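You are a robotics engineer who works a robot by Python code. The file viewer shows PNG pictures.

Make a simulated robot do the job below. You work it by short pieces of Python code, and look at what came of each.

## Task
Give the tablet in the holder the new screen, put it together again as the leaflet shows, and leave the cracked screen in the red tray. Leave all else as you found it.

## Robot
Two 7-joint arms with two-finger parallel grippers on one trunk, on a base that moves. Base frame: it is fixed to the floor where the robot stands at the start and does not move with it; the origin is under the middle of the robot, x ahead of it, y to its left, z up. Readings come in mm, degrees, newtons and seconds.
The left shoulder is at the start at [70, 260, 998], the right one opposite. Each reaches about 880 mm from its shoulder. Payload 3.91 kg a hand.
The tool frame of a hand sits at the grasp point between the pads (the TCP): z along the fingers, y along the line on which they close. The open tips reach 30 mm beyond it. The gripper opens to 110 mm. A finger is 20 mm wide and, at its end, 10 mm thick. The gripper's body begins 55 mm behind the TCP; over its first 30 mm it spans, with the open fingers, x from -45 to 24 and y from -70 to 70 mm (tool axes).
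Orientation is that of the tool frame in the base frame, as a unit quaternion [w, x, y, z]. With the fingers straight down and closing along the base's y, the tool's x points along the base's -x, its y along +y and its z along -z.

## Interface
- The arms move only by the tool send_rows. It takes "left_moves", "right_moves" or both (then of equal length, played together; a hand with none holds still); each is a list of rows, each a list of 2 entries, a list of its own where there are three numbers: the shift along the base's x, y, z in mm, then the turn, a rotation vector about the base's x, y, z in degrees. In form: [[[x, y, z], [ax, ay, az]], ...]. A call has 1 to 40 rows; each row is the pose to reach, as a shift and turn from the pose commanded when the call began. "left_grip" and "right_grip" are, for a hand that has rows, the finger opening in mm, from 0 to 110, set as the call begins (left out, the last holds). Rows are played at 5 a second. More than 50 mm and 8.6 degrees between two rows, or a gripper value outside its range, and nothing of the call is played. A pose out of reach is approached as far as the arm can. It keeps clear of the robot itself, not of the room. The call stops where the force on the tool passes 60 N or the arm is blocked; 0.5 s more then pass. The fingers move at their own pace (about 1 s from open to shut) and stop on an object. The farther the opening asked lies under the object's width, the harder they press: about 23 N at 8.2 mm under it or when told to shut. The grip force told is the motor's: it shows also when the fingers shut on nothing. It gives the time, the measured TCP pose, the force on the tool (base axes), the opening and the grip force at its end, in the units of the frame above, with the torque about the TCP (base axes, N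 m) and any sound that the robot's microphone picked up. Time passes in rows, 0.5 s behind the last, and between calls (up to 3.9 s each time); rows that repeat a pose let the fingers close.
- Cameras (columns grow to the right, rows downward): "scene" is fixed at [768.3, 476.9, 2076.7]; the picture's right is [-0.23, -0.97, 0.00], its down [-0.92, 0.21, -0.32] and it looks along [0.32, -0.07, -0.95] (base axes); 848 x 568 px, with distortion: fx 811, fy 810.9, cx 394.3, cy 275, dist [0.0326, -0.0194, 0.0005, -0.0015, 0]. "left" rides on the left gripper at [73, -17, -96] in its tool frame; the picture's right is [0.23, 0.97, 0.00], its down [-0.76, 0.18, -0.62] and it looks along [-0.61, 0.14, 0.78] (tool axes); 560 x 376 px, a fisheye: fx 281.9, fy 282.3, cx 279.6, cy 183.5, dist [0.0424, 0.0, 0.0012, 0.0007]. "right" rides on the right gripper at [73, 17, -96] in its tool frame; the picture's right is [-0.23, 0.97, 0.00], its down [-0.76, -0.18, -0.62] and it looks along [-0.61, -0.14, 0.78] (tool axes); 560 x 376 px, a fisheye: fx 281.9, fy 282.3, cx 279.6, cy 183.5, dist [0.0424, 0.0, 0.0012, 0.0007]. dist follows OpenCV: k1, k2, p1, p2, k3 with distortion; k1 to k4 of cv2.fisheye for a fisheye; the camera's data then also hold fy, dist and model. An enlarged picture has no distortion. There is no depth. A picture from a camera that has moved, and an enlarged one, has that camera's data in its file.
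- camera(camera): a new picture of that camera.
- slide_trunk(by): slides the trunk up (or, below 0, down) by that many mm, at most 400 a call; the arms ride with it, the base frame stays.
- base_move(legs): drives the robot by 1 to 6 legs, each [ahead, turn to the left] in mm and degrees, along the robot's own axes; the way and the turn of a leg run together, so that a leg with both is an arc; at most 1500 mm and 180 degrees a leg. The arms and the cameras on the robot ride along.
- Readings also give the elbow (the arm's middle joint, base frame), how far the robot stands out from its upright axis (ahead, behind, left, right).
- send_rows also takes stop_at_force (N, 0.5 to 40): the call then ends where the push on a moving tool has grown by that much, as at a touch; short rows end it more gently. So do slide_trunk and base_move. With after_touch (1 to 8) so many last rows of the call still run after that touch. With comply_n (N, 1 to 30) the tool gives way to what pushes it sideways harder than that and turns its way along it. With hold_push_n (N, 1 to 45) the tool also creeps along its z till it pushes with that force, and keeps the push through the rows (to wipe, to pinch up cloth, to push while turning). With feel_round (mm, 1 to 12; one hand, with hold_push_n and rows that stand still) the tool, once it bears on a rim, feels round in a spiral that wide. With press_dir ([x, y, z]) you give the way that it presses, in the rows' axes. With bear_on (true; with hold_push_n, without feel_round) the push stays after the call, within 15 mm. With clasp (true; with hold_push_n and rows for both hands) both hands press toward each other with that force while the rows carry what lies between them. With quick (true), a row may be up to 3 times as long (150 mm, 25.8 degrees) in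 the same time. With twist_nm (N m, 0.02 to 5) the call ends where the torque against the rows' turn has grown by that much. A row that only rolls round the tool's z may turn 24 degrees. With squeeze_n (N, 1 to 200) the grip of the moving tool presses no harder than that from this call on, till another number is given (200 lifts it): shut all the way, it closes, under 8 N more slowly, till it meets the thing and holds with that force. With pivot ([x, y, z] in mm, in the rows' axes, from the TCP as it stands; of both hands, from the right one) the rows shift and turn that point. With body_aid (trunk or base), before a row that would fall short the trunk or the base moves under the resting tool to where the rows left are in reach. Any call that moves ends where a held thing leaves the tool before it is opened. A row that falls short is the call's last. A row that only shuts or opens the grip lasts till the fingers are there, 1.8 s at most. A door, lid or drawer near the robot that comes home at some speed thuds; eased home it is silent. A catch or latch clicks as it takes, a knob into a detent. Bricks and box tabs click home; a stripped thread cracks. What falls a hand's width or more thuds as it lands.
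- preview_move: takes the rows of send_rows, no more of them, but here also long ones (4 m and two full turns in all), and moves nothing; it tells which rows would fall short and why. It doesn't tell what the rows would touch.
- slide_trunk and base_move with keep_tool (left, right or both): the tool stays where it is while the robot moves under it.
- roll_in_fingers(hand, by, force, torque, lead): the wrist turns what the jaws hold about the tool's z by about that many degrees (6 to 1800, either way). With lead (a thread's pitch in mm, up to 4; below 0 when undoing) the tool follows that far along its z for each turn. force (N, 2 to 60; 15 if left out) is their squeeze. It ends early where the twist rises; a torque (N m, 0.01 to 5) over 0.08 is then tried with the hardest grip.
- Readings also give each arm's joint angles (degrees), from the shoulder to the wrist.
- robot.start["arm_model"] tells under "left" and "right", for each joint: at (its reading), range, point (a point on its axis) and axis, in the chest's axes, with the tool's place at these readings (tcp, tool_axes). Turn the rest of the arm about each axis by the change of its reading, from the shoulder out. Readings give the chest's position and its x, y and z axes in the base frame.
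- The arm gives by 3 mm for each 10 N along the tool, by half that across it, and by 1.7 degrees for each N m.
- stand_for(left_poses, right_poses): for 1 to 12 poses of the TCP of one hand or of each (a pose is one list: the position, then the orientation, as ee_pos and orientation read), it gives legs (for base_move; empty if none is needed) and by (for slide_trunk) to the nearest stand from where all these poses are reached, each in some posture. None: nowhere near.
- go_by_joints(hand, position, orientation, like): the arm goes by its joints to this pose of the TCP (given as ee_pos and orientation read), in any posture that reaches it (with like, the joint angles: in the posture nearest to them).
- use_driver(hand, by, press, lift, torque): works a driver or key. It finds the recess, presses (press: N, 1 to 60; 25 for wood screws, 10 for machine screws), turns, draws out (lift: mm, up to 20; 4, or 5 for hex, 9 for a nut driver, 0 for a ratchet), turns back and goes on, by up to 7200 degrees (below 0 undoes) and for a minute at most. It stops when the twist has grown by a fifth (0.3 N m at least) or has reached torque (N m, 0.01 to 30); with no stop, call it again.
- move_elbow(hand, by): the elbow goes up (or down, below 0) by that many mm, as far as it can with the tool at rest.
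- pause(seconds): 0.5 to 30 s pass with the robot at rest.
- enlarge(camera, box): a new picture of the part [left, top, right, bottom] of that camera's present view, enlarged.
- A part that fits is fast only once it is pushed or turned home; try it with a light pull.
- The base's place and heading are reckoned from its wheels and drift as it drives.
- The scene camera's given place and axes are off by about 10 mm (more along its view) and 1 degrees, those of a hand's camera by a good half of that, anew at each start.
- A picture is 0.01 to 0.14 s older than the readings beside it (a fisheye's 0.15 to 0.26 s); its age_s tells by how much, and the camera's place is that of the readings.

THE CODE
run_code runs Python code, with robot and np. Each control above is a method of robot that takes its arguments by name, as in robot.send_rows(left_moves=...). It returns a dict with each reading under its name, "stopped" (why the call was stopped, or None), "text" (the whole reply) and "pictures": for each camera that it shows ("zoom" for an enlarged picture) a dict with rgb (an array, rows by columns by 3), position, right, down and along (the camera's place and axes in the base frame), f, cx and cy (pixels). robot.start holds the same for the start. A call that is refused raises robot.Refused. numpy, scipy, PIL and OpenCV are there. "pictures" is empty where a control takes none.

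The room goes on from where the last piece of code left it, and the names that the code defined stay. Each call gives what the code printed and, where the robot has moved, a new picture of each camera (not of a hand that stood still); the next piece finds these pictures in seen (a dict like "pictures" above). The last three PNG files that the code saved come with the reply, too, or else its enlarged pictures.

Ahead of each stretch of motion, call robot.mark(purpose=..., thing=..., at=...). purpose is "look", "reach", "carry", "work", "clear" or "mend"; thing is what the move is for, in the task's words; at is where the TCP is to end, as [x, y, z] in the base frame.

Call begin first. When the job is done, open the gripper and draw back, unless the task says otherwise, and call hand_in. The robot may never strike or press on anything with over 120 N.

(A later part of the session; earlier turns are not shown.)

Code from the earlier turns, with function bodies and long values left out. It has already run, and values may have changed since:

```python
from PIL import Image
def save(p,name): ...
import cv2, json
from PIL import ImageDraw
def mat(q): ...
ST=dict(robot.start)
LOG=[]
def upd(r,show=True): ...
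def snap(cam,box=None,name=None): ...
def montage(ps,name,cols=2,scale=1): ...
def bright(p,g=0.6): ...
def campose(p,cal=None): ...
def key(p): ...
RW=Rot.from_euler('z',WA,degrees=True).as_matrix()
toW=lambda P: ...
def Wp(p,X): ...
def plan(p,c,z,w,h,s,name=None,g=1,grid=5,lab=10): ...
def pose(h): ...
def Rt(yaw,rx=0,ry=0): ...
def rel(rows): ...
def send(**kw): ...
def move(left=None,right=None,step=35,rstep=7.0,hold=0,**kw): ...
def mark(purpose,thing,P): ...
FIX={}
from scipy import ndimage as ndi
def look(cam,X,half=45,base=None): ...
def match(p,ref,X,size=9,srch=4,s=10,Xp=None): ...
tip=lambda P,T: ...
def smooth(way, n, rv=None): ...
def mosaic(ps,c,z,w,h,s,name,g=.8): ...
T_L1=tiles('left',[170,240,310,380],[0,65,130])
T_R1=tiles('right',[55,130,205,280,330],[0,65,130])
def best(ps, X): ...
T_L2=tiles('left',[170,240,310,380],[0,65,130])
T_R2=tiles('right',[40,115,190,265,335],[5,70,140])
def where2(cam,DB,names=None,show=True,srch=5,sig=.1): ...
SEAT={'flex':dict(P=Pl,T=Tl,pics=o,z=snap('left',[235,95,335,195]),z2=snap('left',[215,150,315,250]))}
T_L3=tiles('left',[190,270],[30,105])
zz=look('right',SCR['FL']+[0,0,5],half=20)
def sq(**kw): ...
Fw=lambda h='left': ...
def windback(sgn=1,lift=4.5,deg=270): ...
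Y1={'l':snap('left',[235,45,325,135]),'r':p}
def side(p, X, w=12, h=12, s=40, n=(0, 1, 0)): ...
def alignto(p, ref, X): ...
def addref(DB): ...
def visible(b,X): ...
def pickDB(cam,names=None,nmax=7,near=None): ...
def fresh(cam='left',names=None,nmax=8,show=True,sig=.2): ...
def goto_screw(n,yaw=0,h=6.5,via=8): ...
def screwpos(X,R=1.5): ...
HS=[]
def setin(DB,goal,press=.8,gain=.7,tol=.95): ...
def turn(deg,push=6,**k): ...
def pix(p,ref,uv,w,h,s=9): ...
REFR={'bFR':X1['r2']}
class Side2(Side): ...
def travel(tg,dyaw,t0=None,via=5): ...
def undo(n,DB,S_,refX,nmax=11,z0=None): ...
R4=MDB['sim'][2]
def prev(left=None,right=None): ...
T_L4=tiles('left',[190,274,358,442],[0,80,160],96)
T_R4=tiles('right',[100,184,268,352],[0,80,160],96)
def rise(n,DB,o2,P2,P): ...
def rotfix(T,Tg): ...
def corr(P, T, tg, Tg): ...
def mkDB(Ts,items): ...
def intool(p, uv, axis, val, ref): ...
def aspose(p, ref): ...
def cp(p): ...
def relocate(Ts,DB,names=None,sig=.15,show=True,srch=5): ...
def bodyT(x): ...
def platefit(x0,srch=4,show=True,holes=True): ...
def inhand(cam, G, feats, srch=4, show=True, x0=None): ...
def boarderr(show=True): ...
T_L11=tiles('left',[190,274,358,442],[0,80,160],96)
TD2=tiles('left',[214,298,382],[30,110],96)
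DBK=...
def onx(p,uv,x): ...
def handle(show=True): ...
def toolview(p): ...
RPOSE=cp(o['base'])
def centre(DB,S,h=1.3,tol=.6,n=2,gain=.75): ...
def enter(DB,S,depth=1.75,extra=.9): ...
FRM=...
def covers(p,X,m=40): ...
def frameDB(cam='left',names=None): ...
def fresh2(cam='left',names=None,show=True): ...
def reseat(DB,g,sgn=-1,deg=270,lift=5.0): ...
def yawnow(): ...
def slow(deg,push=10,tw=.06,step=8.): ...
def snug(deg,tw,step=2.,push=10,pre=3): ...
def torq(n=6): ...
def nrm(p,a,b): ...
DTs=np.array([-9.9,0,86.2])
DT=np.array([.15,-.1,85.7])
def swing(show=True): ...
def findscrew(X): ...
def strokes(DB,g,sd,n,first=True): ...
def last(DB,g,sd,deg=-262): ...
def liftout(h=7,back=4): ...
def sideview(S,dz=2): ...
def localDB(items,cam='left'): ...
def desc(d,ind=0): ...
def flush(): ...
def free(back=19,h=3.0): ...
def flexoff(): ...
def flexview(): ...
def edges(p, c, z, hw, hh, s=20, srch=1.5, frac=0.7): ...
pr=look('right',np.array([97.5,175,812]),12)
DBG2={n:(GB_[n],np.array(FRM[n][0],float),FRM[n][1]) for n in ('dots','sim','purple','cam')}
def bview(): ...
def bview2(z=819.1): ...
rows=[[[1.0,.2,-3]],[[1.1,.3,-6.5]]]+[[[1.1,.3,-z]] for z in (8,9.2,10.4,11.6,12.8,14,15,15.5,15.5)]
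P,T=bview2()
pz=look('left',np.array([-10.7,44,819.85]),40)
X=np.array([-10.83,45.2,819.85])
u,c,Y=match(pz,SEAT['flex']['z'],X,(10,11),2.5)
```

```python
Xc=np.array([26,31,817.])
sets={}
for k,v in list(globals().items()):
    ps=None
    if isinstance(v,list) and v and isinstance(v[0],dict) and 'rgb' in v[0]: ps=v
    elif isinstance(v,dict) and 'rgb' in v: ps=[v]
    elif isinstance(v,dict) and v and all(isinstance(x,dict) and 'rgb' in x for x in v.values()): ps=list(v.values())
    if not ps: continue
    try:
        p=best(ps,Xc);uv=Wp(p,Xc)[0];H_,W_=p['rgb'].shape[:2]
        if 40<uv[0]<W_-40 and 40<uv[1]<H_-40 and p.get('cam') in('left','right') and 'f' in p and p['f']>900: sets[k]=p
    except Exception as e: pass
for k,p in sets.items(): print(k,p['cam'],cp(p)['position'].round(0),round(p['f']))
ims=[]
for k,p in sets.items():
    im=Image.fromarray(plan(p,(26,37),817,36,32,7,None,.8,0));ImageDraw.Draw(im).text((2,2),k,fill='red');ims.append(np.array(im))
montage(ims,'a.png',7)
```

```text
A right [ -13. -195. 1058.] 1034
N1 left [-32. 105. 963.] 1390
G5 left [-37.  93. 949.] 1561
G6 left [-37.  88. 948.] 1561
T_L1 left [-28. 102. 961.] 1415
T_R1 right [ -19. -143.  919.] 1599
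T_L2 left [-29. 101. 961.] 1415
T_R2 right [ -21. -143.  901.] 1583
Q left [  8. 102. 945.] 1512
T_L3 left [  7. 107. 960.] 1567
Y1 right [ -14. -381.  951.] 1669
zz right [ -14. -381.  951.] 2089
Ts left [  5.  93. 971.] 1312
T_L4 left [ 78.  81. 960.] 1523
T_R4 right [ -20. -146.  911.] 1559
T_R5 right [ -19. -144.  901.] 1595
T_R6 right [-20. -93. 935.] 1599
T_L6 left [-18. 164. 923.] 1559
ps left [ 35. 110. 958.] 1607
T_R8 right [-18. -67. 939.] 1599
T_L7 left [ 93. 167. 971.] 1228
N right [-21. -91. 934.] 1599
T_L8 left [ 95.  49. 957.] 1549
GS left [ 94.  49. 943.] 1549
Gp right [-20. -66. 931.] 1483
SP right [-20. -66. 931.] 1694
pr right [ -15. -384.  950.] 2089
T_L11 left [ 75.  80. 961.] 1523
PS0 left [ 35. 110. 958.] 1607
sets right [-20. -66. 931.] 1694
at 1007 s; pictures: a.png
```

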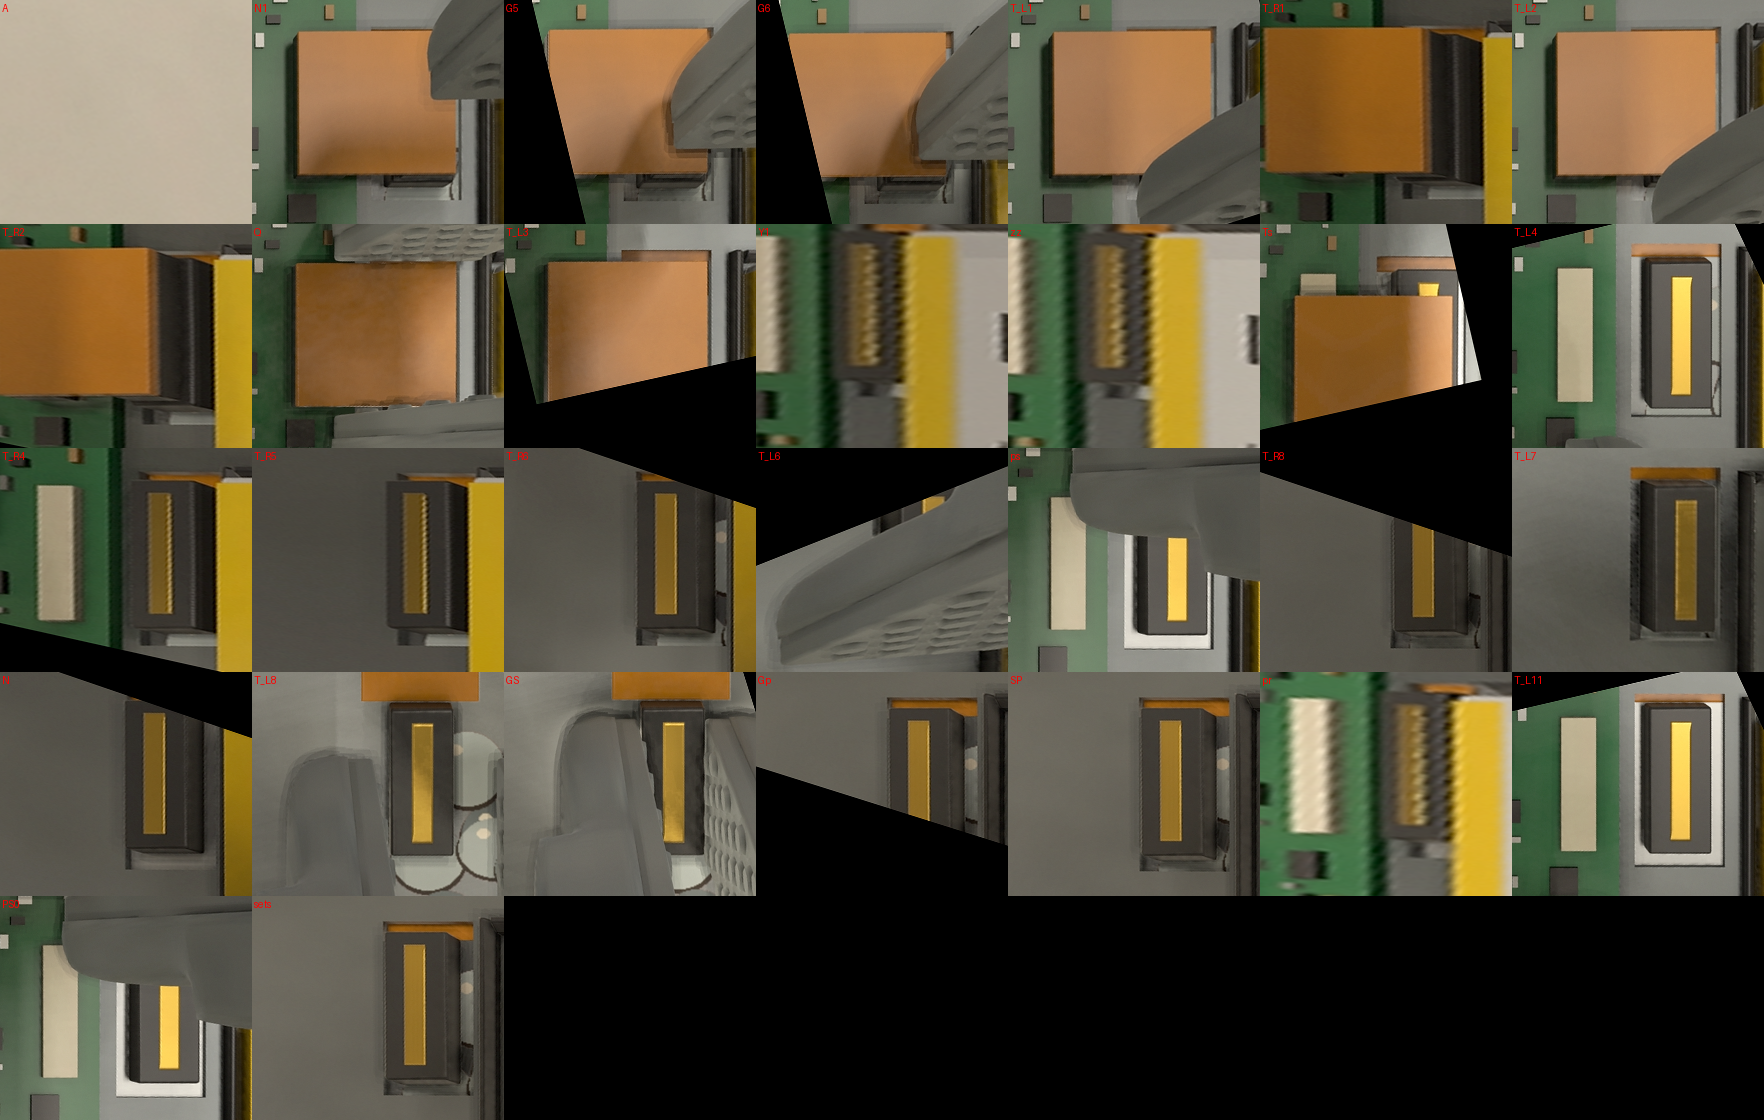

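```python
def row(L):
    s='%.1f '%L['clock']
    for h in('left','right'):
        P=toW(L[h+'_ee_pos']);T=RW.T@mat(L[h+'_orientation']);s+='| %s tip %s F %s w %.1f '%(h[0],tip(P,T).round(1),(np.array(L[h+'_ft_force'])@RW).round(1),L[h+'_grip_width'])
    return s+str([l for l in L['text'].split('\n') if 'heard' in l])
for L in LOG:
    if 55<L.get('clock',0)<90 or 984<L.get('clock',0): print(row(L))
```

```text
57.0 | l tip [ -40.1 -149.7  805. ] F [-1.  24.3  2.8] w 65.7 | r tip [ -41.8 -370.7  803.7] F [  1.9 -24.2   2.2] w 65.9 []
58.5 | l tip [ -42.2 -144.4  834.1] F [-0.3 -0.3  0. ] w 65.7 | r tip [ -40.1 -377.3  833.3] F [ 0.3 -0.1 -1. ] w 65.9 []
61.9 | l tip [ -9.7  33.3 833.9] F [0.5 0.1 0.8] w 23.7 | r tip [ -0.7 -40.3 838.6] F [ 0.5  0.7 -0.2] w 88.2 []
64.0 | l tip [ -9.6  33.2 833.8] F [-0.1 -1.   0.1] w 23.7 | r tip [ -1.  -38.4 820.7] F [-0.2 -1.1  1.2] w 88.2 ['heard: pop']
65.2 | l tip [-10.5  32.9 835.2] F [-0.4  0.7  0.1] w 23.7 | r tip [ -1.  -38.3 820.2] F [-0.  -2.  16.7] w 88.2 []
66.6 | l tip [-10.7  33.4 818.6] F [ 0.1 -0.7  0.4] w 19.7 | r tip [ -1.  -38.2 820.2] F [-0.3 -1.1 17.5] w 88.2 []
68.4 | l tip [-10.4  33.7 818.8] F [-0.2  3.2  0.6] w 12.4 | r tip [ -1.  -38.2 820.2] F [ 0.2 -2.  16.7] w 88.2 []
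70.8 | l tip [ -9.1  33.5 828.1] F [ 0.6 -0.6 -0.5] w 12.4 | r tip [ -1.  -38.2 820.2] F [ 0.3 -2.1 21.1] w 88.2 ['heard: pop']
73.7 | l tip [128.1 291.3 819.8] F [-0.4 -0.8 -0.8] w 12.4 | r tip [ -1.1 -38.2 820.2] F [ 0.6 -1.7 18.2] w 88.2 []
74.7 | l tip [129.1 290.1 812.1] F [-0.1 -0.4  0.2] w 12.4 | r tip [ -1.1 -38.2 820.2] F [ 0.4 -1.6 18. ] w 88.2 []
76.8 | l tip [128.3 291.  839. ] F [0.2 0.6 0.2] w 27.8 | r tip [ -1.2 -38.2 820.2] F [ 1.8 -2.  17.3] w 88.2 []
79.0 | l tip [ 25.6  40.3 833.1] F [ 0.2 -0.1  0. ] w 27.8 | r tip [ -1.1 -38.1 820.3] F [-1.7 -0.5 19.3] w 88.2 []
79.5 | l tip [ 25.7  40.7 833.2] F [ 0.1 -0.2 -0.2] w 27.8 | r tip [ -1.  -38.1 820.3] F [-1.5  0.2 18.6] w 88.2 []
81.1 | l tip [ 26.3  34.4 818.8] F [-0.7 -0.5  0.2] w 27.8 | r tip [ -1.  -38.2 820.2] F [ 0.4  0.5 18.7] w 88.2 []
82.4 | l tip [ 24.8  34.2 817.4] F [2.1 0.9 1.8] w 20.9 | r tip [ -1.1 -38.3 820.2] F [-0.6 -1.1 19.1] w 88.2 []
84.4 | l tip [ 25.   33.8 832.3] F [ 0.1 -0.7 -0.9] w 19.8 | r tip [ -1.1 -38.2 820.2] F [ 1.  -0.6 16.9] w 88.2 []
87.5 | l tip [ 92.1 181.8 818.5] F [ 0.1 -0.2 -0.3] w 19.8 | r tip [ -1.1 -38.2 820.2] F [-0.6 -1.9 19.4] w 88.2 []
89.3 | l tip [ 91.  179.7 811.5] F [ 0.7 -1.6 -0.2] w 19.8 | r tip [ -1.1 -38.2 820.2] F [-0.1 -1.1 19.5] w 88.2 []
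985.9 | l tip [ 27.9  32.9 825.3] F [-0.1  0.1 -0.1] w 25.5 | r tip [   2.4 -273.7  874.1] F [-0.3  0.2 -0.5] w 84.0 []
988.4 | l tip [ 26.5  38.8 821.6] F [0.4 0.9 7.5] w 0.1 | r tip [   1.8 -273.7  874.3] F [-0.2  0.7  0.4] w 84.0 ['heard: snap']
990.0 | l tip [ 23.1  24.3 846.6] F [-1.1  0.4 -0.3] w 66.3 | r tip [   2.5 -273.5  874.2] F [-0.4 -0.1 -0.9] w 84.0 ['heard: pop']
992.0 | l tip [ 25.4  36.4 822.3] F [0.4 0.  0.3] w 34.0 | r tip [   2.5 -273.7  874.1] F [-0.6 -0.5  0.2] w 84.0 []
993.2 | l tip [ 26.4  37.8 819.7] F [0.5 0.1 0.2] w 33.1 | r tip [   2.4 -273.7  874.1] F [ 0.4 -0.7 -0.4] w 84.0 []
995.8 | l tip [ 27.7  38.4 820.2] F [ 0.4 -0.1  0.2] w 19.8 | r tip [   2.4 -273.7  874.1] F [ 0.3  0.6 -0.4] w 84.0 []
996.6 | l tip [ 26.6  35.8 820. ] F [ 0.5 -0.  -0.5] w 19.8 | r tip [   2.4 -273.7  874.1] F [ 1.1 -0.3  0.1] w 84.0 []
998.5 | l tip [ 25.8  38.5 824.8] F [ 0.5 -1.   0.8] w 24.6 | r tip [   2.4 -273.7  874.1] F [ 0.3 -1.  -0.3] w 84.0 []
1002.9 | l tip [ 25.6  38.6 830.7] F [-0.1  0.4  0.3] w 0.2 | r tip [   2.4 -273.7  874.2] F [0.3 0.5 0.2] w 84.0 []
1005.1 | l tip [ 27.3  39.1 821.6] F [ 1.9  2.3 14.4] w 0.2 | r tip [   2.3 -273.9  873.3] F [ 0.2 -0.2 -0.3] w 84.0 ['heard: snap']
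1007.0 | l tip [ 23.7  20.4 842.6] F [0.  0.1 0.7] w 0.2 | r tip [   2.7 -273.5  874.3] F [-0.1 -0.6 -0.5] w 84.0 ['heard: pop']
at 1007 s; pictures: none, as the robot has not moved
```

```python
print(robot.camera(camera='left')['text'][:300])
mark('mend','bridge cable',[25.7,50,850])
tg=np.array([25.7,50,822.6]);Tg=Rt(-90.2)
d,rv=corr(P,T,tg,Tg)
sq(left_moves=smooth([(d*[1,1,.7],rv),(d,rv,1.5)],7)+rel([[d,rv]]))
P,T,o=where2('left',DBG2,sig=.15)
def stepz(dz,dx=0,dy=0):
    r=upd(robot.send_rows(left_moves=rel([[[dx*.6,dy*.6,dz*.6]],[[dx,dy,dz]],[[dx,dy,dz]],[[dx,dy,dz]]])),False);h=[l for l in r['text'].split('\n') if 'heard' in l]
    print('dz',dz,'F',Fw(),'M',np.array(ST['left_ft_torque'])@RW,h);return h
montage([side(look('right',np.array([26,28,819]),16),np.array([26,28,822.]),32,18,18)],'a.png',1)
```

```text
taken
left TCP [ 25.52  47.9  855.2 ] ypr [-90.06  -0.16   0.18] tip [ 25.42  47.81 825.2 ] corr [-0.    0.04  0.14 -1.47 -0.34  0.95] res [0.35 0.33 0.31 0.3 ]
  ncc {'dots': 0.98, 'sim': 0.95, 'purple': 0.95, 'cam': 0.93}
at 1009 s; pictures: scene, left, a.png
```

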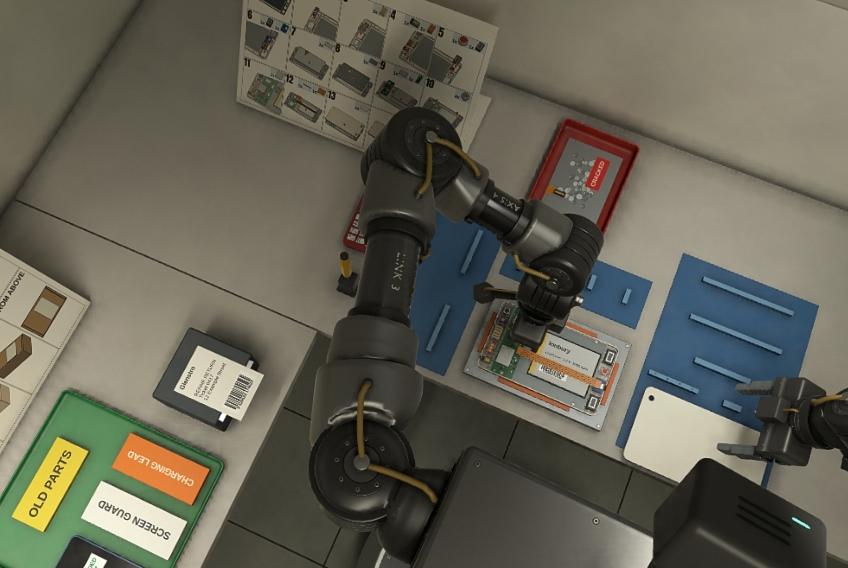

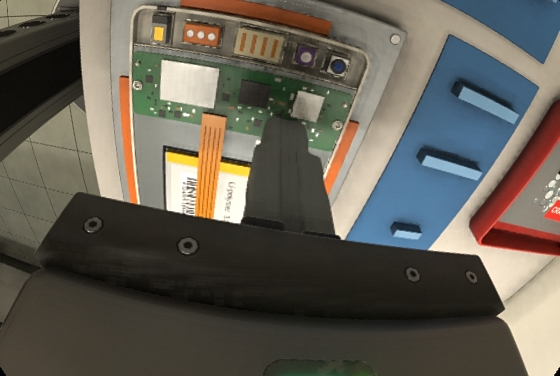

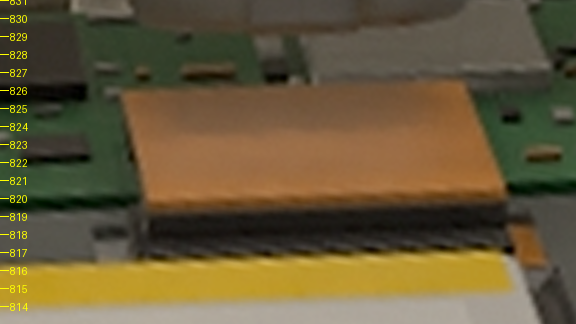

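```python
sq(left_moves=rel([[[.2,1.8,-1.5]],[[.2,2.2,-3.2]],[[.2,2.2,-4.4]],[[.2,2.2,-5.6]],[[.2,2.2,-5.6]]]));print(Fw())
P,T,o=where2('left',DBG2,sig=.15)
for k in range(8):
    if Fw()[2]>15:break
    h=stepz(-.6)
    if h:break
P,T,o=where2('left',DBG2,sig=.15)
montage([side(look('right',np.array([26,28,819]),16),np.array([26,28,822.]),32,18,18)],'a.png',1)
```

```text
['heard: snap'] None
[-0.74  0.33  5.8 ]
left TCP [ 25.5  50.2 850.1] ypr [-90.03  -0.12   0.09] tip [ 25.45  50.14 820.1 ] corr [-0.    0.04  0.13 -1.9  -0.16 -0.52] res [0.34 0.29 0.3  0.31]
  ncc {'dots': 0.97, 'sim': 0.96, 'purple': 0.94, 'cam': 0.92}
dz -0.6 F [-2.51  0.88  6.2 ] M [-0.01  0.03 -0.01] []
dz -0.6 F [0.17 1.62 8.4 ] M [-0.03  0.04  0.01] []
dz -0.6 F [-2.1   0.32 11.2 ] M [-0.07  0.07 -0.01] []
dz -0.6 F [0.17 1.12 8.2 ] M [-0.02 -0.02 -0.02] []
dz -0.6 F [-0.29  1.4  10.8 ] M [-0.04 -0.01  0.01] []
dz -0.6 F [ 0.29  0.96 12.9 ] M [-0.09  0.04  0.  ] []
dz -0.6 F [ 0.32  2.1  12.7 ] M [-0.04  0.01  0.02] []
dz -0.6 F [-0.31  3.62 14.4 ] M [-0.05  0.01 -0.05] []
left TCP [ 25.5   50.12 849.84] ypr [-90.03  -0.08   0.07] tip [ 25.47  50.08 819.84] corr [ 0.    0.04  0.13 -2.09  0.07 -0.54] res [0.35 0.3  0.31 0.32]
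  ncc {'dots': 0.97, 'sim': 0.96, 'purple': 0.94, 'cam': 0.92}
at 1017 s; pictures: scene, left, a.png
```

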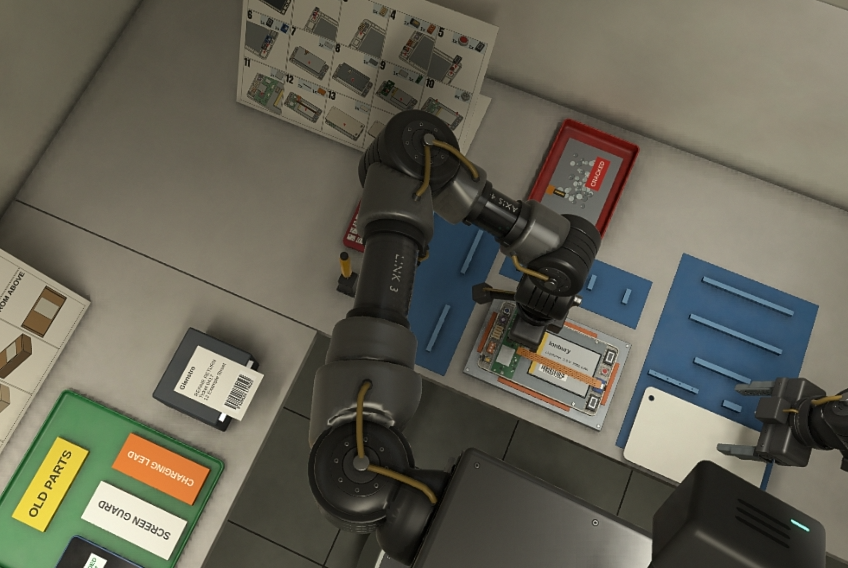

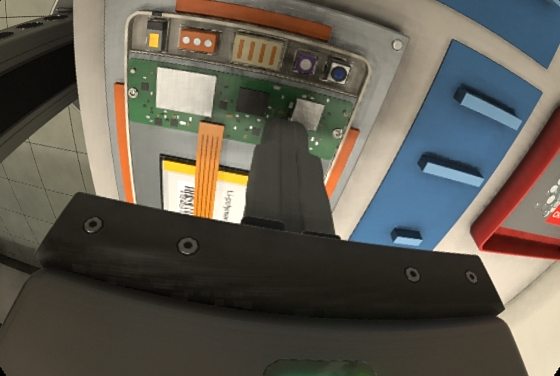

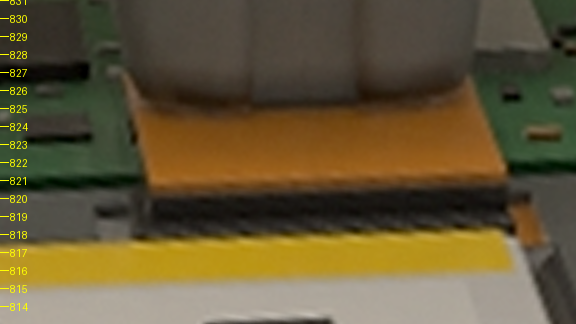

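```python
for k in range(8):
    h=stepz(1.4 if Fw()[2]>7 else .9,0,np.clip(Fw()[1]*.1,-.3,.3))
    if h or Fw()[2]<.8:break
P,T,o=where2('left',DBG2,sig=.15)
montage([side(look('right',np.array([26,28,819]),16),np.array([26,28,822.]),32,18,18)],'a.png',1)
```

```text
dz 1.4 F [-1.61  1.17 13.4 ] M [0.01 0.09 0.  ] []
dz 1.4 F [-0.53  1.22  8.9 ] M [-0.04 -0.   -0.09] []
dz 1.4 F [-0.18 -0.26  5.7 ] M [-0.06 -0.04 -0.02] []
dz 0.9 F [-1.96 -0.2   3.3 ] M [-0.04  0.05 -0.03] []
dz 0.9 F [-1.37  0.85  3.6 ] M [-0.03  0.07 -0.02] []
dz 0.9 F [-0.36 -0.52  1.5 ] M [-0.04 -0.    0.  ] ['heard: pop']
left TCP [ 25.26  50.91 850.22] ypr [-90.03  -0.08   0.14] tip [ 25.18  50.87 820.22] corr [-0.    0.04  0.13 -2.1  -0.16 -0.53] res [0.35 0.29 0.32 0.31]
  ncc {'dots': 0.97, 'sim': 0.96, 'purple': 0.94, 'cam': 0.91}
at 1022 s; pictures: scene, a.png
```

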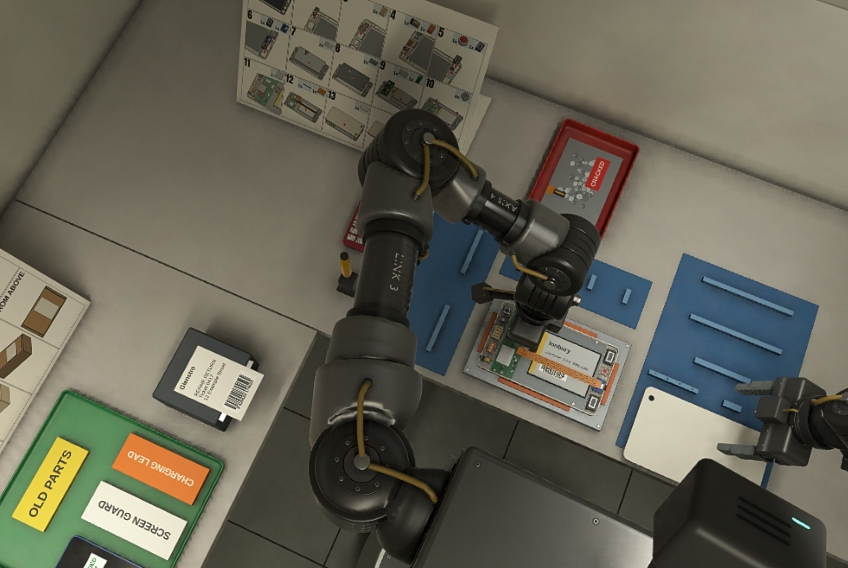

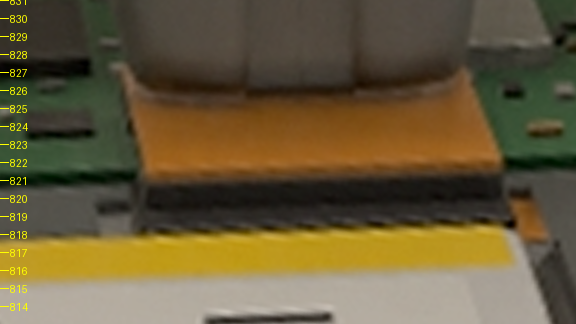

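```python
print(desc(Y1)[:300],desc(zz)[:300]);print(len(T_L4),len(T_L11))
feats={'gold':((26.3,31,817.1),(5,20)),'goldN':((18,31,817.1),(6,5)),'goldF':((34.5,31,817.1),(6,5)),'sock':((26,46,817),(8,22)),'winN':((13,37.5,815.1),(5,4)),'winF':((38,37.5,815.1),(4,3)),'smd':((38.5,50,816.8),(10,8)),'pin':((54,70.5,818),(6,6)),'cam':(FRM['cam'][0],(8,8)),'purple':(FRM['purple'][0],(8,8)),'sim':(FRM['sim'][0],(8,8)),'rim':((37,23,816),(5,5))}
for n,(X,s) in feats.items():
    X=np.array(X,float);a=best(T_L4,X);b=best(T_L11,X)
    if (np.abs(Wp(a,X)[0]-280)>270).any() or (np.abs(Wp(b,X)[0]-280)>270).any():print(n,'out');continue
    u,c,Y=match(b,a,X,s,2,s=16);print(n,(Y-X)[:2],round(c,2))
mosaic(T_L4,(30,55),817,90,70,9,'a.png');mosaic(T_L11,(30,55),817,90,70,9,'b.png')
y1=best(list(Y1.values()) if isinstance(Y1,dict) and 'rgb' not in Y1 else (Y1 if isinstance(Y1,list) else [Y1]),Xc)
montage([bright(y1,.7),bright(zz if 'rgb' in zz else zz[0],.7),bright(pr,.7)],'c.png',3)
```

```text
{l: <pic left tip [ 54.75  57.73 882.42] ypr [-52.7   -0.19  -0.26] w 13.3>, r: <pic right tip [   3.6  -272.64  874.31] ypr [90.16 25.09  0.58] w 88.2>} <pic right tip [   3.59 -272.77  874.43] ypr [90.16 25.1   0.57] w 88.2>
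12 12
gold [0.41 0.09] 0.99
goldN [0.42 0.09] 0.98
goldF [0.39 0.09] 0.99
sock [-0.2  -0.49] 0.99
winN [-0.31 -0.49] 0.92
winF [ 0.45 -0.32] 0.79
smd [-0.21 -0.49] 0.99
pin [-0.03 -0.3 ] 0.84
cam [ 0.34 -0.31] 0.99
purple [ 0.35 -0.36] 0.93
sim [ 0.12 -2.  ] 0.67
rim [-0.29 -0.47] 0.97
at 1022 s; pictures: a.png, b.png, c.png
```

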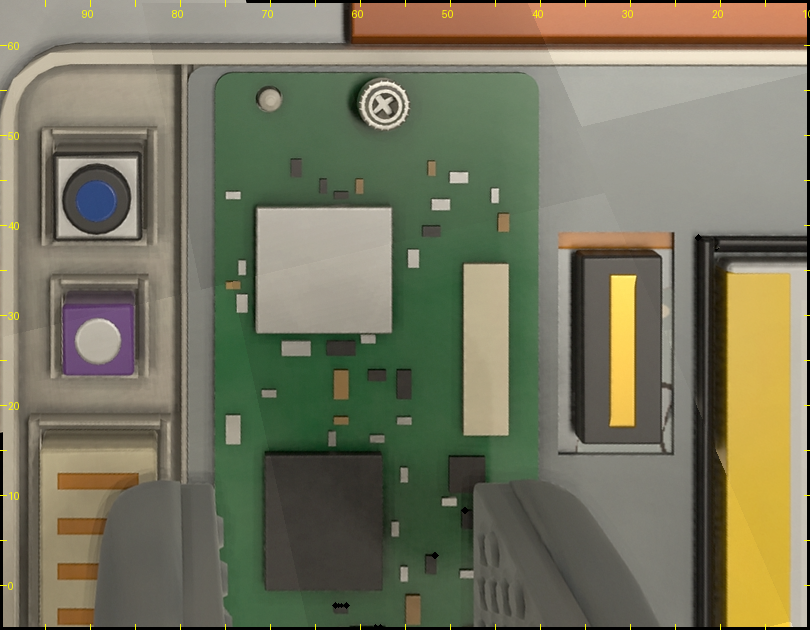

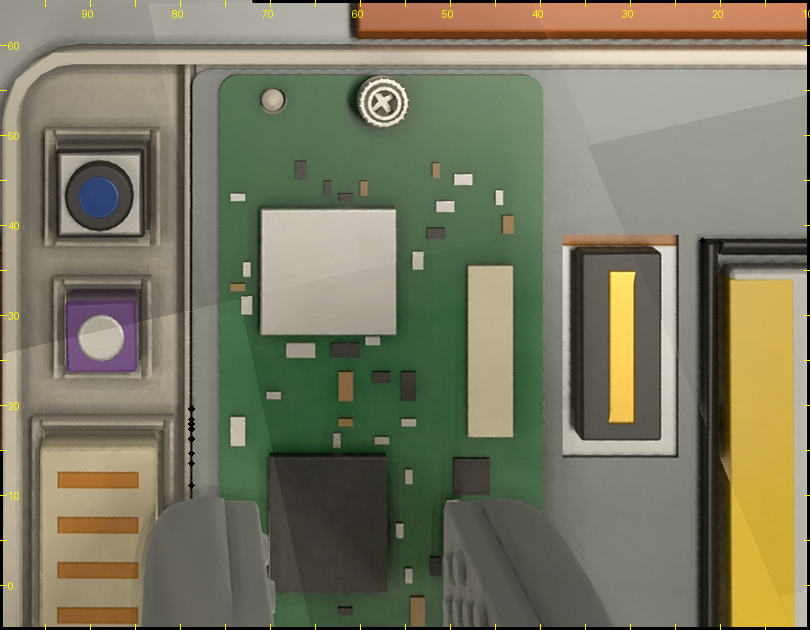

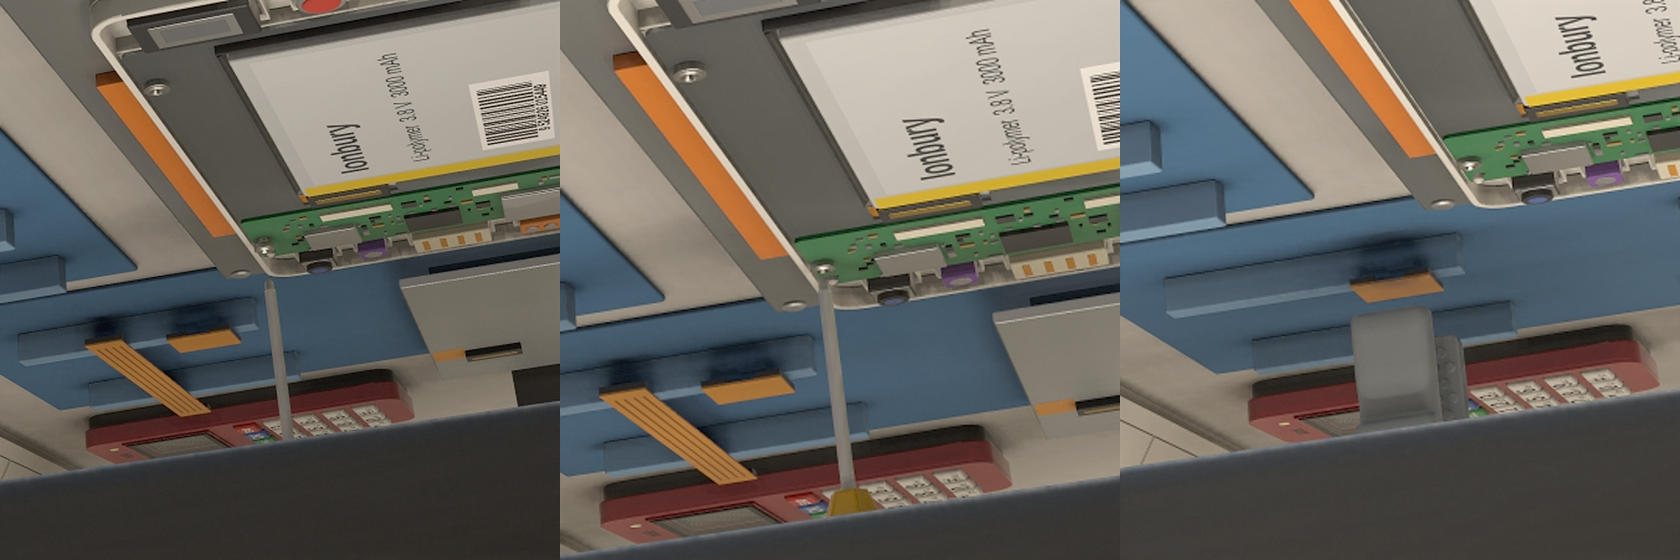

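```python
def vpatch(p,X,w,h,s=16):
    a=(np.arange(int(w*s))-w*s/2)/s;z=-(np.arange(int(h*s))-h*s/2)/s;A_,Z=np.meshgrid(a,z)
    uv=Wp(p,X+A_.reshape(-1,1)*[1,0,0]+Z.reshape(-1,1)*[0,0,1]).reshape(*A_.shape,2).astype(np.float32)
    return cv2.remap(np.asarray(p['rgb']),uv[...,0],uv[...,1],cv2.INTER_CUBIC)
def vmatch(p,ref,X,w,h,srch=3,s=16,Xp=None):
    X=np.array(X,float);Xp=X if Xp is None else Xp
    f=lambda im:np.log(ndi.gaussian_filter(im.astype(np.float32),(1.5,1.5,0))+12)
    a=f(vpatch(ref,X,w,h,s));b=f(vpatch(p,Xp,w+2*srch,h+2*srch,s))
    m=cv2.matchTemplate(b,a,cv2.TM_CCOEFF_NORMED);i,j=np.unravel_index(m.argmax(),m.shape);sub=lambda a,b,c:(a-c)/(2*(a-2*b+c))
    di=sub(*m[i-1:i+2,j]) if 0<i<m.shape[0]-1 else 0;dj=sub(*m[i,j-1:j+2]) if 0<j<m.shape[1]-1 else 0
    return np.round([(j+dj-(m.shape[1]-1)/2)/s+Xp[0]-X[0],-(i+di-(m.shape[0]-1)/2)/s+Xp[2]-X[2]],2),round(float(m.max()),2)
VF={'gold':((26.3,31,817.3),19,1.8),'sock':((26,46,817),22,3),'shield2':((35,57,817.3),17,4),'chip':((7,57.5,817),15,3),'cam':((43,89,818),11,6),'purple':((27,89,818),10,5),'bolt':((70,109.5,810.4),9,4),'fence':((63,61,812.8),7,3),'wallc':((55,97,817),8,4),'yellow':((25,17,819.2),24,3),'pin':((54,70.5,818),4,3)}
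for ref in (zz,y1):
    print({n:vmatch(pr,ref,X,w,h) for n,(X,w,h) in VF.items()},'\n')
montage([vpatch(p,np.array([35,45,820.]),70,24,16) for p in (zz,pr)],'a.png',1)
```

```text
{'gold': (array([-0.44, -2.32]), 0.93), 'sock': (array([-0.69, -2.33]), 0.98), 'shield2': (array([-0.91, -2.4 ]), 0.99), 'chip': (array([2.48, 1.  ]), 0.08), 'cam': (array([-0.12, -2.28]), 0.94), 'purple': (array([-0.27, -2.16]), 0.96), 'bolt': (array([-0.48, -2.05]), 0.83), 'fence': (array([-0.55, -2.4 ]), 0.97), 'wallc': (array([-0.03, -2.32]), 0.97), 'yellow': (array([-1.41, -2.32]), 0.99), 'pin': (array([-0.54, -2.41]), 0.63)} 

{'gold': (array([-0.69, -2.07]), 0.94), 'sock': (array([-0.97, -2.03]), 0.97), 'shield2': (array([-1.24, -2.06]), 0.99), 'chip': (array([-2.91,  1.12]), 0.09), 'cam': (array([-0.44, -1.97]), 0.94), 'purple': (array([-0.61, -1.86]), 0.94), 'bolt': (array([-0.7 , -1.82]), 0.98), 'fence': (array([-0.86, -2.06]), 0.97), 'wallc': (array([-0.36, -2.01]), 0.96), 'yellow': (array([-1.74, -2.11]), 0.99), 'pin': (array([0.62, 0.05]), 0.68)}
at 1022 s; pictures: a.png
```

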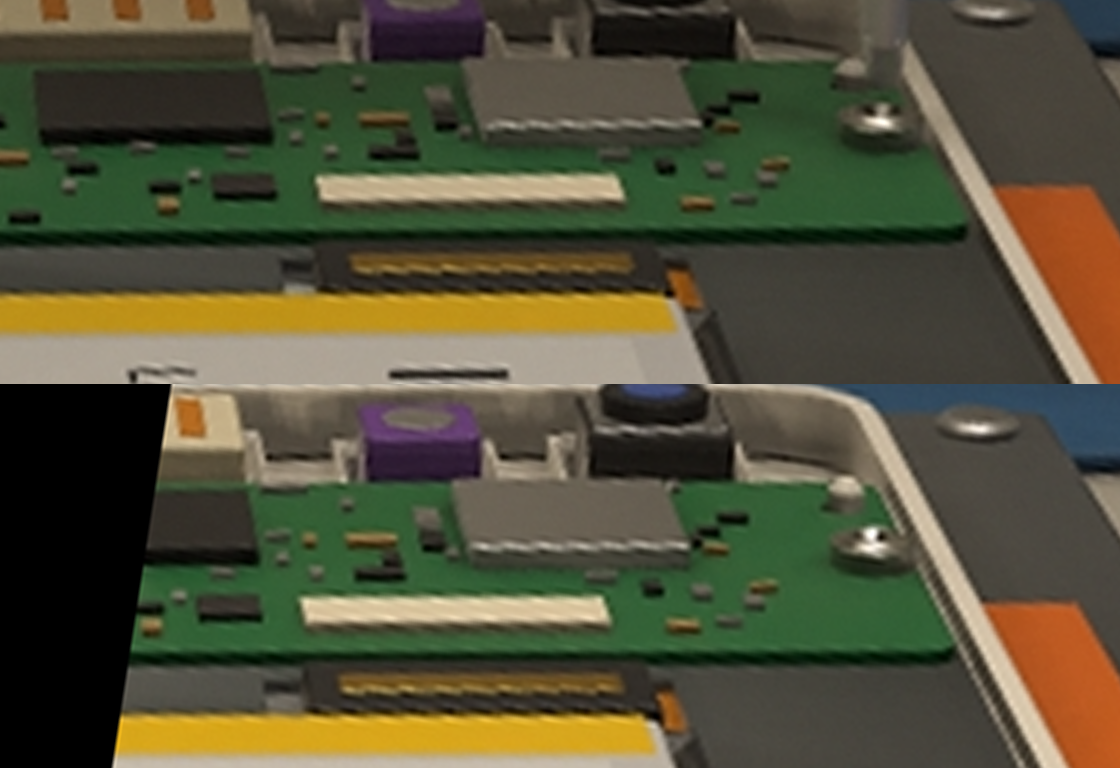

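```python
print(desc(REFR)[:400]);print(desc(R4)[:300]);print(desc(HS)[:300])
bR=snap('right');print(cp(bR)['position'],cp(y1)['position'])
FIX[key(bR)]=(np.eye(3),RPOSE['position']-toW(campose(bR)[1]))
def at(X,h=46): return look('right',np.array(X,float),h)
VF2={'FL':((54.3,58,817.3),6,3),'wallc':((55,97,817),8,4),'fenceL':((63,61,812.8),7,3),'cam':((43,89,818),11,6),'bolt':((70,109.5,810.4),9,4),'boardc':((55,41,816),6,3),'FR':((54.1,-62,816.2),6.5,4),'fenceR':((63,-60,812.8),7,4),'spkF':((42,-89,817.4),14,5),'red':((14,-90,819),9,6),'cornerR':((56,-98,816),8,6),'batc':((35,-73,818),8,6),'rimc':((38,23,816),4,4),'winF':((37,27,815),4,3)}
cur={}
for n,(X,w,h) in VF2.items():
    cur[n]=at(X);print(n,vmatch(cur[n],y1,X,w,h),vmatch(cur[n],zz,X,w,h))
montage([vpatch(p,np.array(X),24,14,24) for X,n in (((56,58,817.),'FL'),((56,-62,817.),'FR')) for p in (y1,zz,cur[n])],'a.png',3)
```

```text
{bFR: <pic right tip [   2.02 -273.04  872.51] ypr [90.4  24.99  0.69] w 88.2>}
[<pic left tip [-10.15  32.44 834.  ] ypr [-89.73   0.05  -0.25] w 23.7>, <pic left tip [ 53.54  60.16 882.3 ] ypr [179.86  -0.18  -0.02] w 13.3>, <pic left tip [ 54.5   57.89 875.32] ypr [-52.67  -0.09  -0.08] w 13.3>, <pic left tip [ 53.86  60.04 875.38] ypr [37.35  0.2  -0.32] w 13.3>]
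[816.9407790034126, 817.1628708178235]
[ -15.3  -381.44  950.86] [ -14.32 -380.53  950.89]
FL (array([-0.75, -2.16]), 0.87) (array([-0.29, -2.5 ]), 0.95)
wallc (array([-0.16, -2.14]), 0.94) (array([ 0.18, -2.43]), 0.91)
fenceL (array([-0.56, -2.34]), 0.97) (array([-0.22, -2.69]), 0.96)
cam (array([ 1.42, -2.17]), 0.8) (array([ 1.62, -2.47]), 0.8)
bolt (array([ 0.06, -2.87]), 0.94) (array([-0.25, -2.17]), 0.82)
boardc (array([-1.71, -2.17]), 0.64) (array([-1.19, -2.96]), 0.91)
FR (array([-1.15, -2.44]), 0.98) (array([-0.99, -2.55]), 0.98)
fenceR (array([-1.55, -2.06]), 0.95) (array([-1.31, -2.31]), 0.95)
spkF (array([-1.5, -2.5]), 0.99) (array([-0.1 , -2.66]), 0.26)
red (array([ 2.13, -2.22]), -0.07) (array([-3.,  3.]), 1.0)
cornerR (array([-1.52, -2.49]), 0.67) (array([-1.98,  3.  ]), 1.0)
batc (array([-1.92, -2.54]), 0.99) (array([-1.58, -2.69]), 0.97)
rimc (array([-1.49, -2.2 ]), 0.96) (array([-1.07, -2.86]), 0.96)
winF (array([-1.5 , -2.32]), 0.97) (array([ 2.63, -2.16]), 0.98)
at 1022 s; pictures: a.png
```

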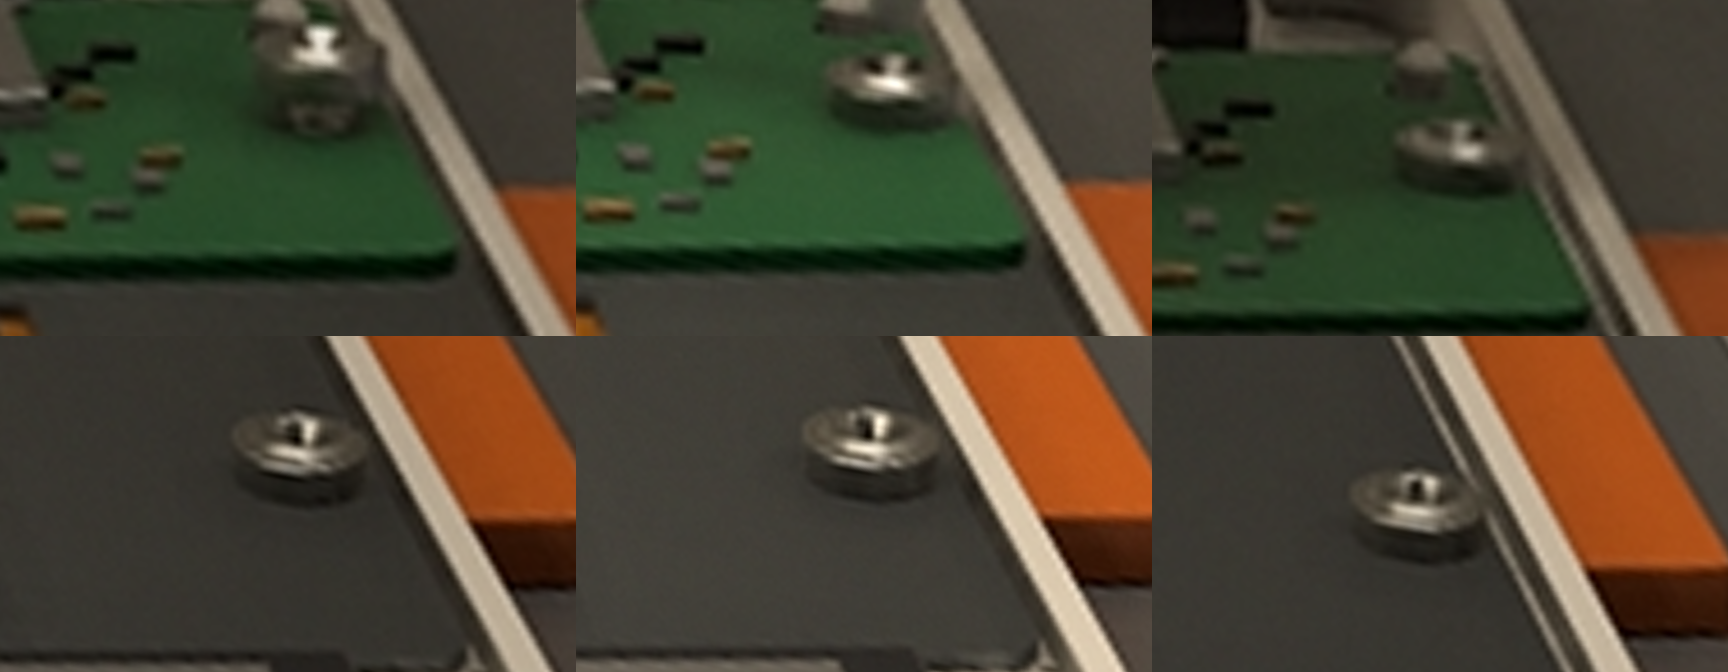

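```python
X=np.array([26,27.5,818.])
a=best(T_R1,X);b=best(T_R2,X);print(cp(a)['position'],cp(b)['position'],a['f'],b['f'])
def lab(im,t):
    I=Image.fromarray(bright(dict(rgb=im),.55));ImageDraw.Draw(I).text((3,3),t,fill='red');return np.array(I)
c=look('right',X,40)
montage([lab(vpatch(p,X+[0,0,3],44,22,20),t) for p,t in ((a,'fast, old'),(b,'popped, old'),(c,'now'),(best(T_R4,X),'off, old'))],'a.png',2)
montage([plan(best(T,np.array([26,38,819.])),(26,38),819.1,44,40,14,None,.7,1,5) for T in (T_L1,T_L2,T_L3)],'b.png',3)
```

```text
[ -19.2  -143.36  918.89] [ -21.24 -143.11  901.14] 1598.7 1582.6
at 1022 s; pictures: a.png, b.png
```

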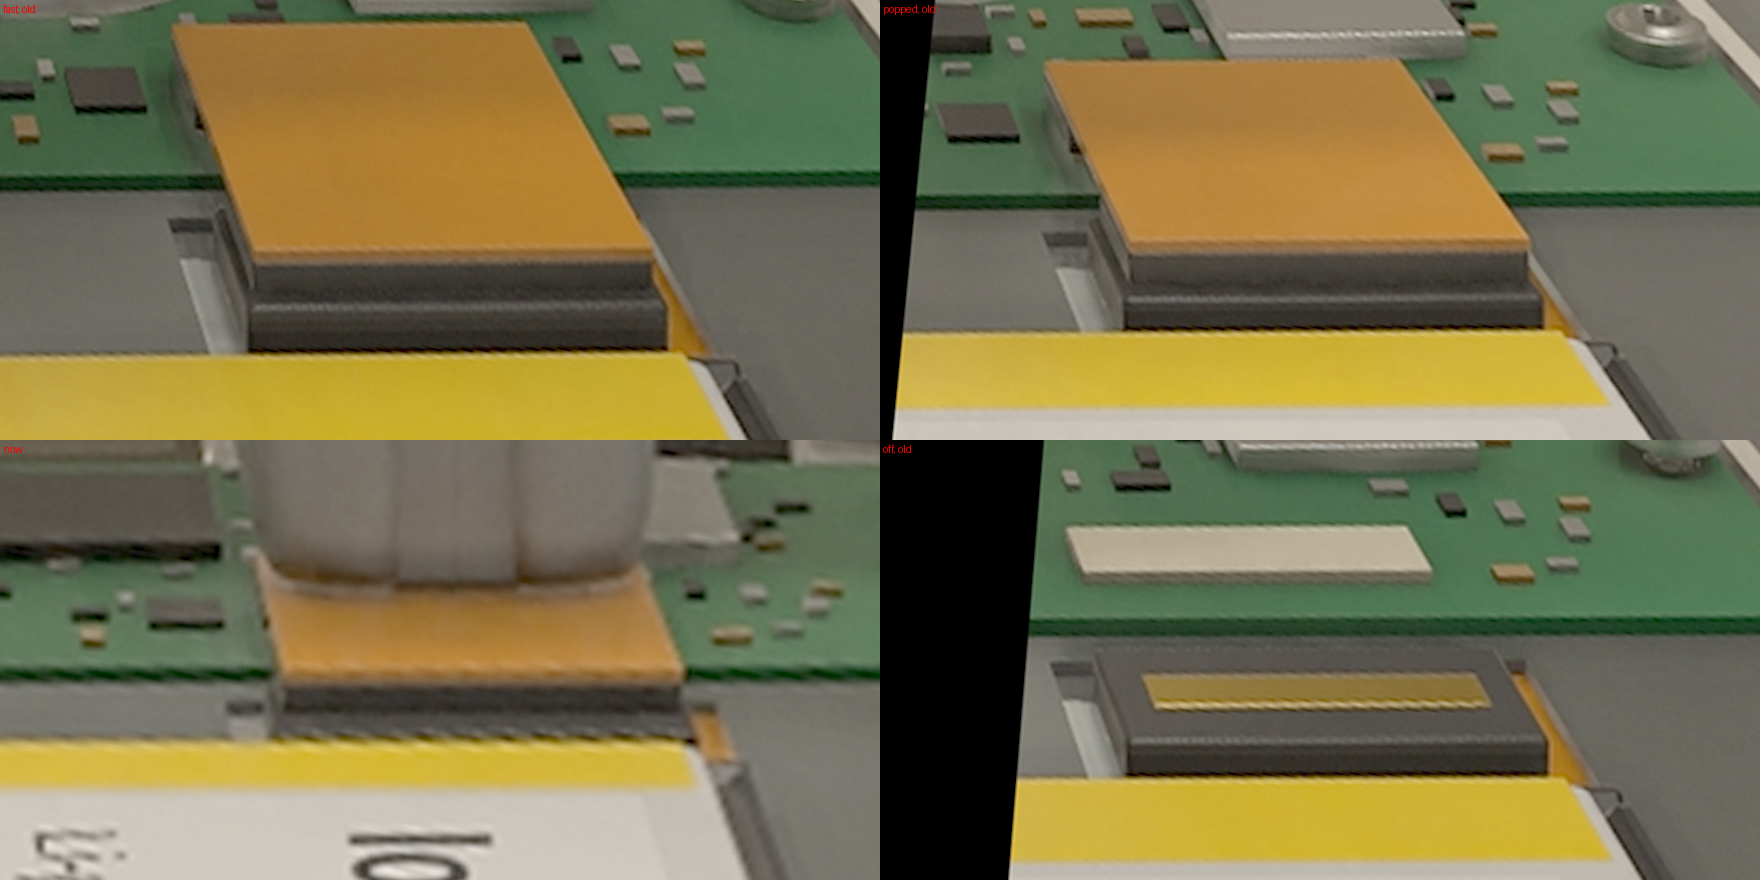

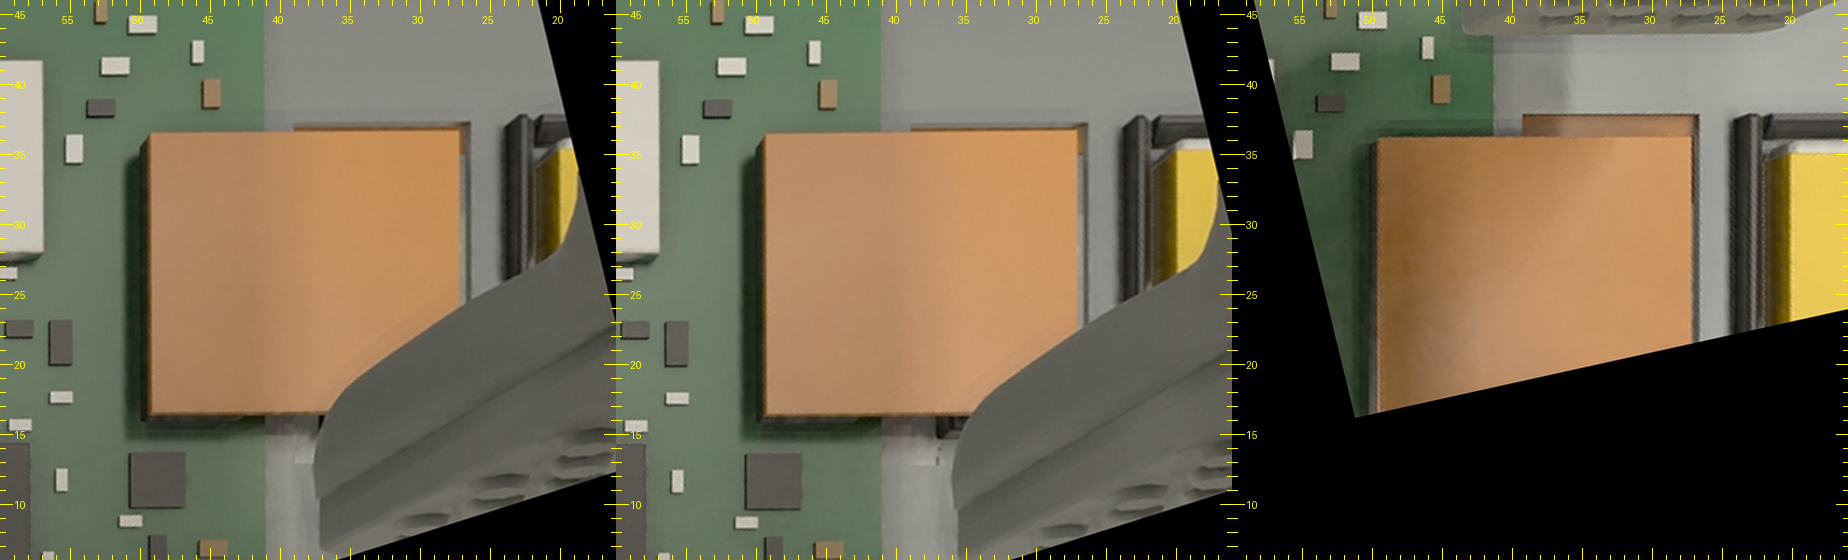

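```python
mark('mend','screwdriver',[18,345.5,892])
sq(left_moves=rel([[[0,0,2]],[[0,0,5]],[[0,0,10]]]))
P,T=pose('left');Tg=Rt(180);Pg=np.array([19,345.6,890.])
move(left=[(P+[3,12,22],Rt(265),16),(np.array([50,230,890.]),Rt(190)),(np.array([52,325,890.]),Tg),(np.array([40,345.6,890.]),Tg,20),(Pg,Tg,12)],step=38,rstep=8,hold=2,left_grip=34)
P,T,o=where2('left',DBK)
q=snap('left',[225,70,385,230])
save(q,'a.png');print(desc(TD2)[:400]);print(DT,DTs)
```

```text
t 1027.5 stopped: None ["left joints allow a turn about the tool's z of: [130.0, -210.0]"]
left P [ 19.04 346.71 890.5 ] ypr [-179.96    0.07    0.14] F [-0.32 -0.24  0.4 ] M [0.05 0.01 0.03] w 34.2 gf 0.1 q [96, 67, -121, 114, -66, -8, -44]
left TCP [ 20.92 346.01 888.92] ypr [179.99  -0.02   0.35] tip [ 20.73 346.   858.92] corr [-0.05  0.03 -0.   -0.47 -0.14  0.27] res [0.05 0.11 0.24 0.03]
  ncc {'bR': 0.89, 'bL': 0.8, 'tR': 0.73, 'cam': 0.21, 'bFL': 0.88, 'brid': 0.17}
[<pic left tip [ 17.09 345.24 856.  ] ypr [-179.56   -0.56    0.13] w 28.0>, <pic left tip [ 17.09 345.24 856.  ] ypr [-179.56   -0.56    0.13] w 28.0>, <pic left tip [ 17.09 345.24 856.  ] ypr [-179.56   -0.56    0.13] w 28.0>, <pic left tip [ 17.09 345.24 856.  ] ypr [-179.56   -0.56    0.13] w 28.0>, <pic left tip [ 17.09 345.24 856.  ] ypr [-179.56   -0.56    0.13] w 28.0>, <pic left tip [ 17.
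[ 0.15 -0.1  85.7 ] [-9.9  0.  86.2]
at 1028 s; pictures: scene, left, a.png
```

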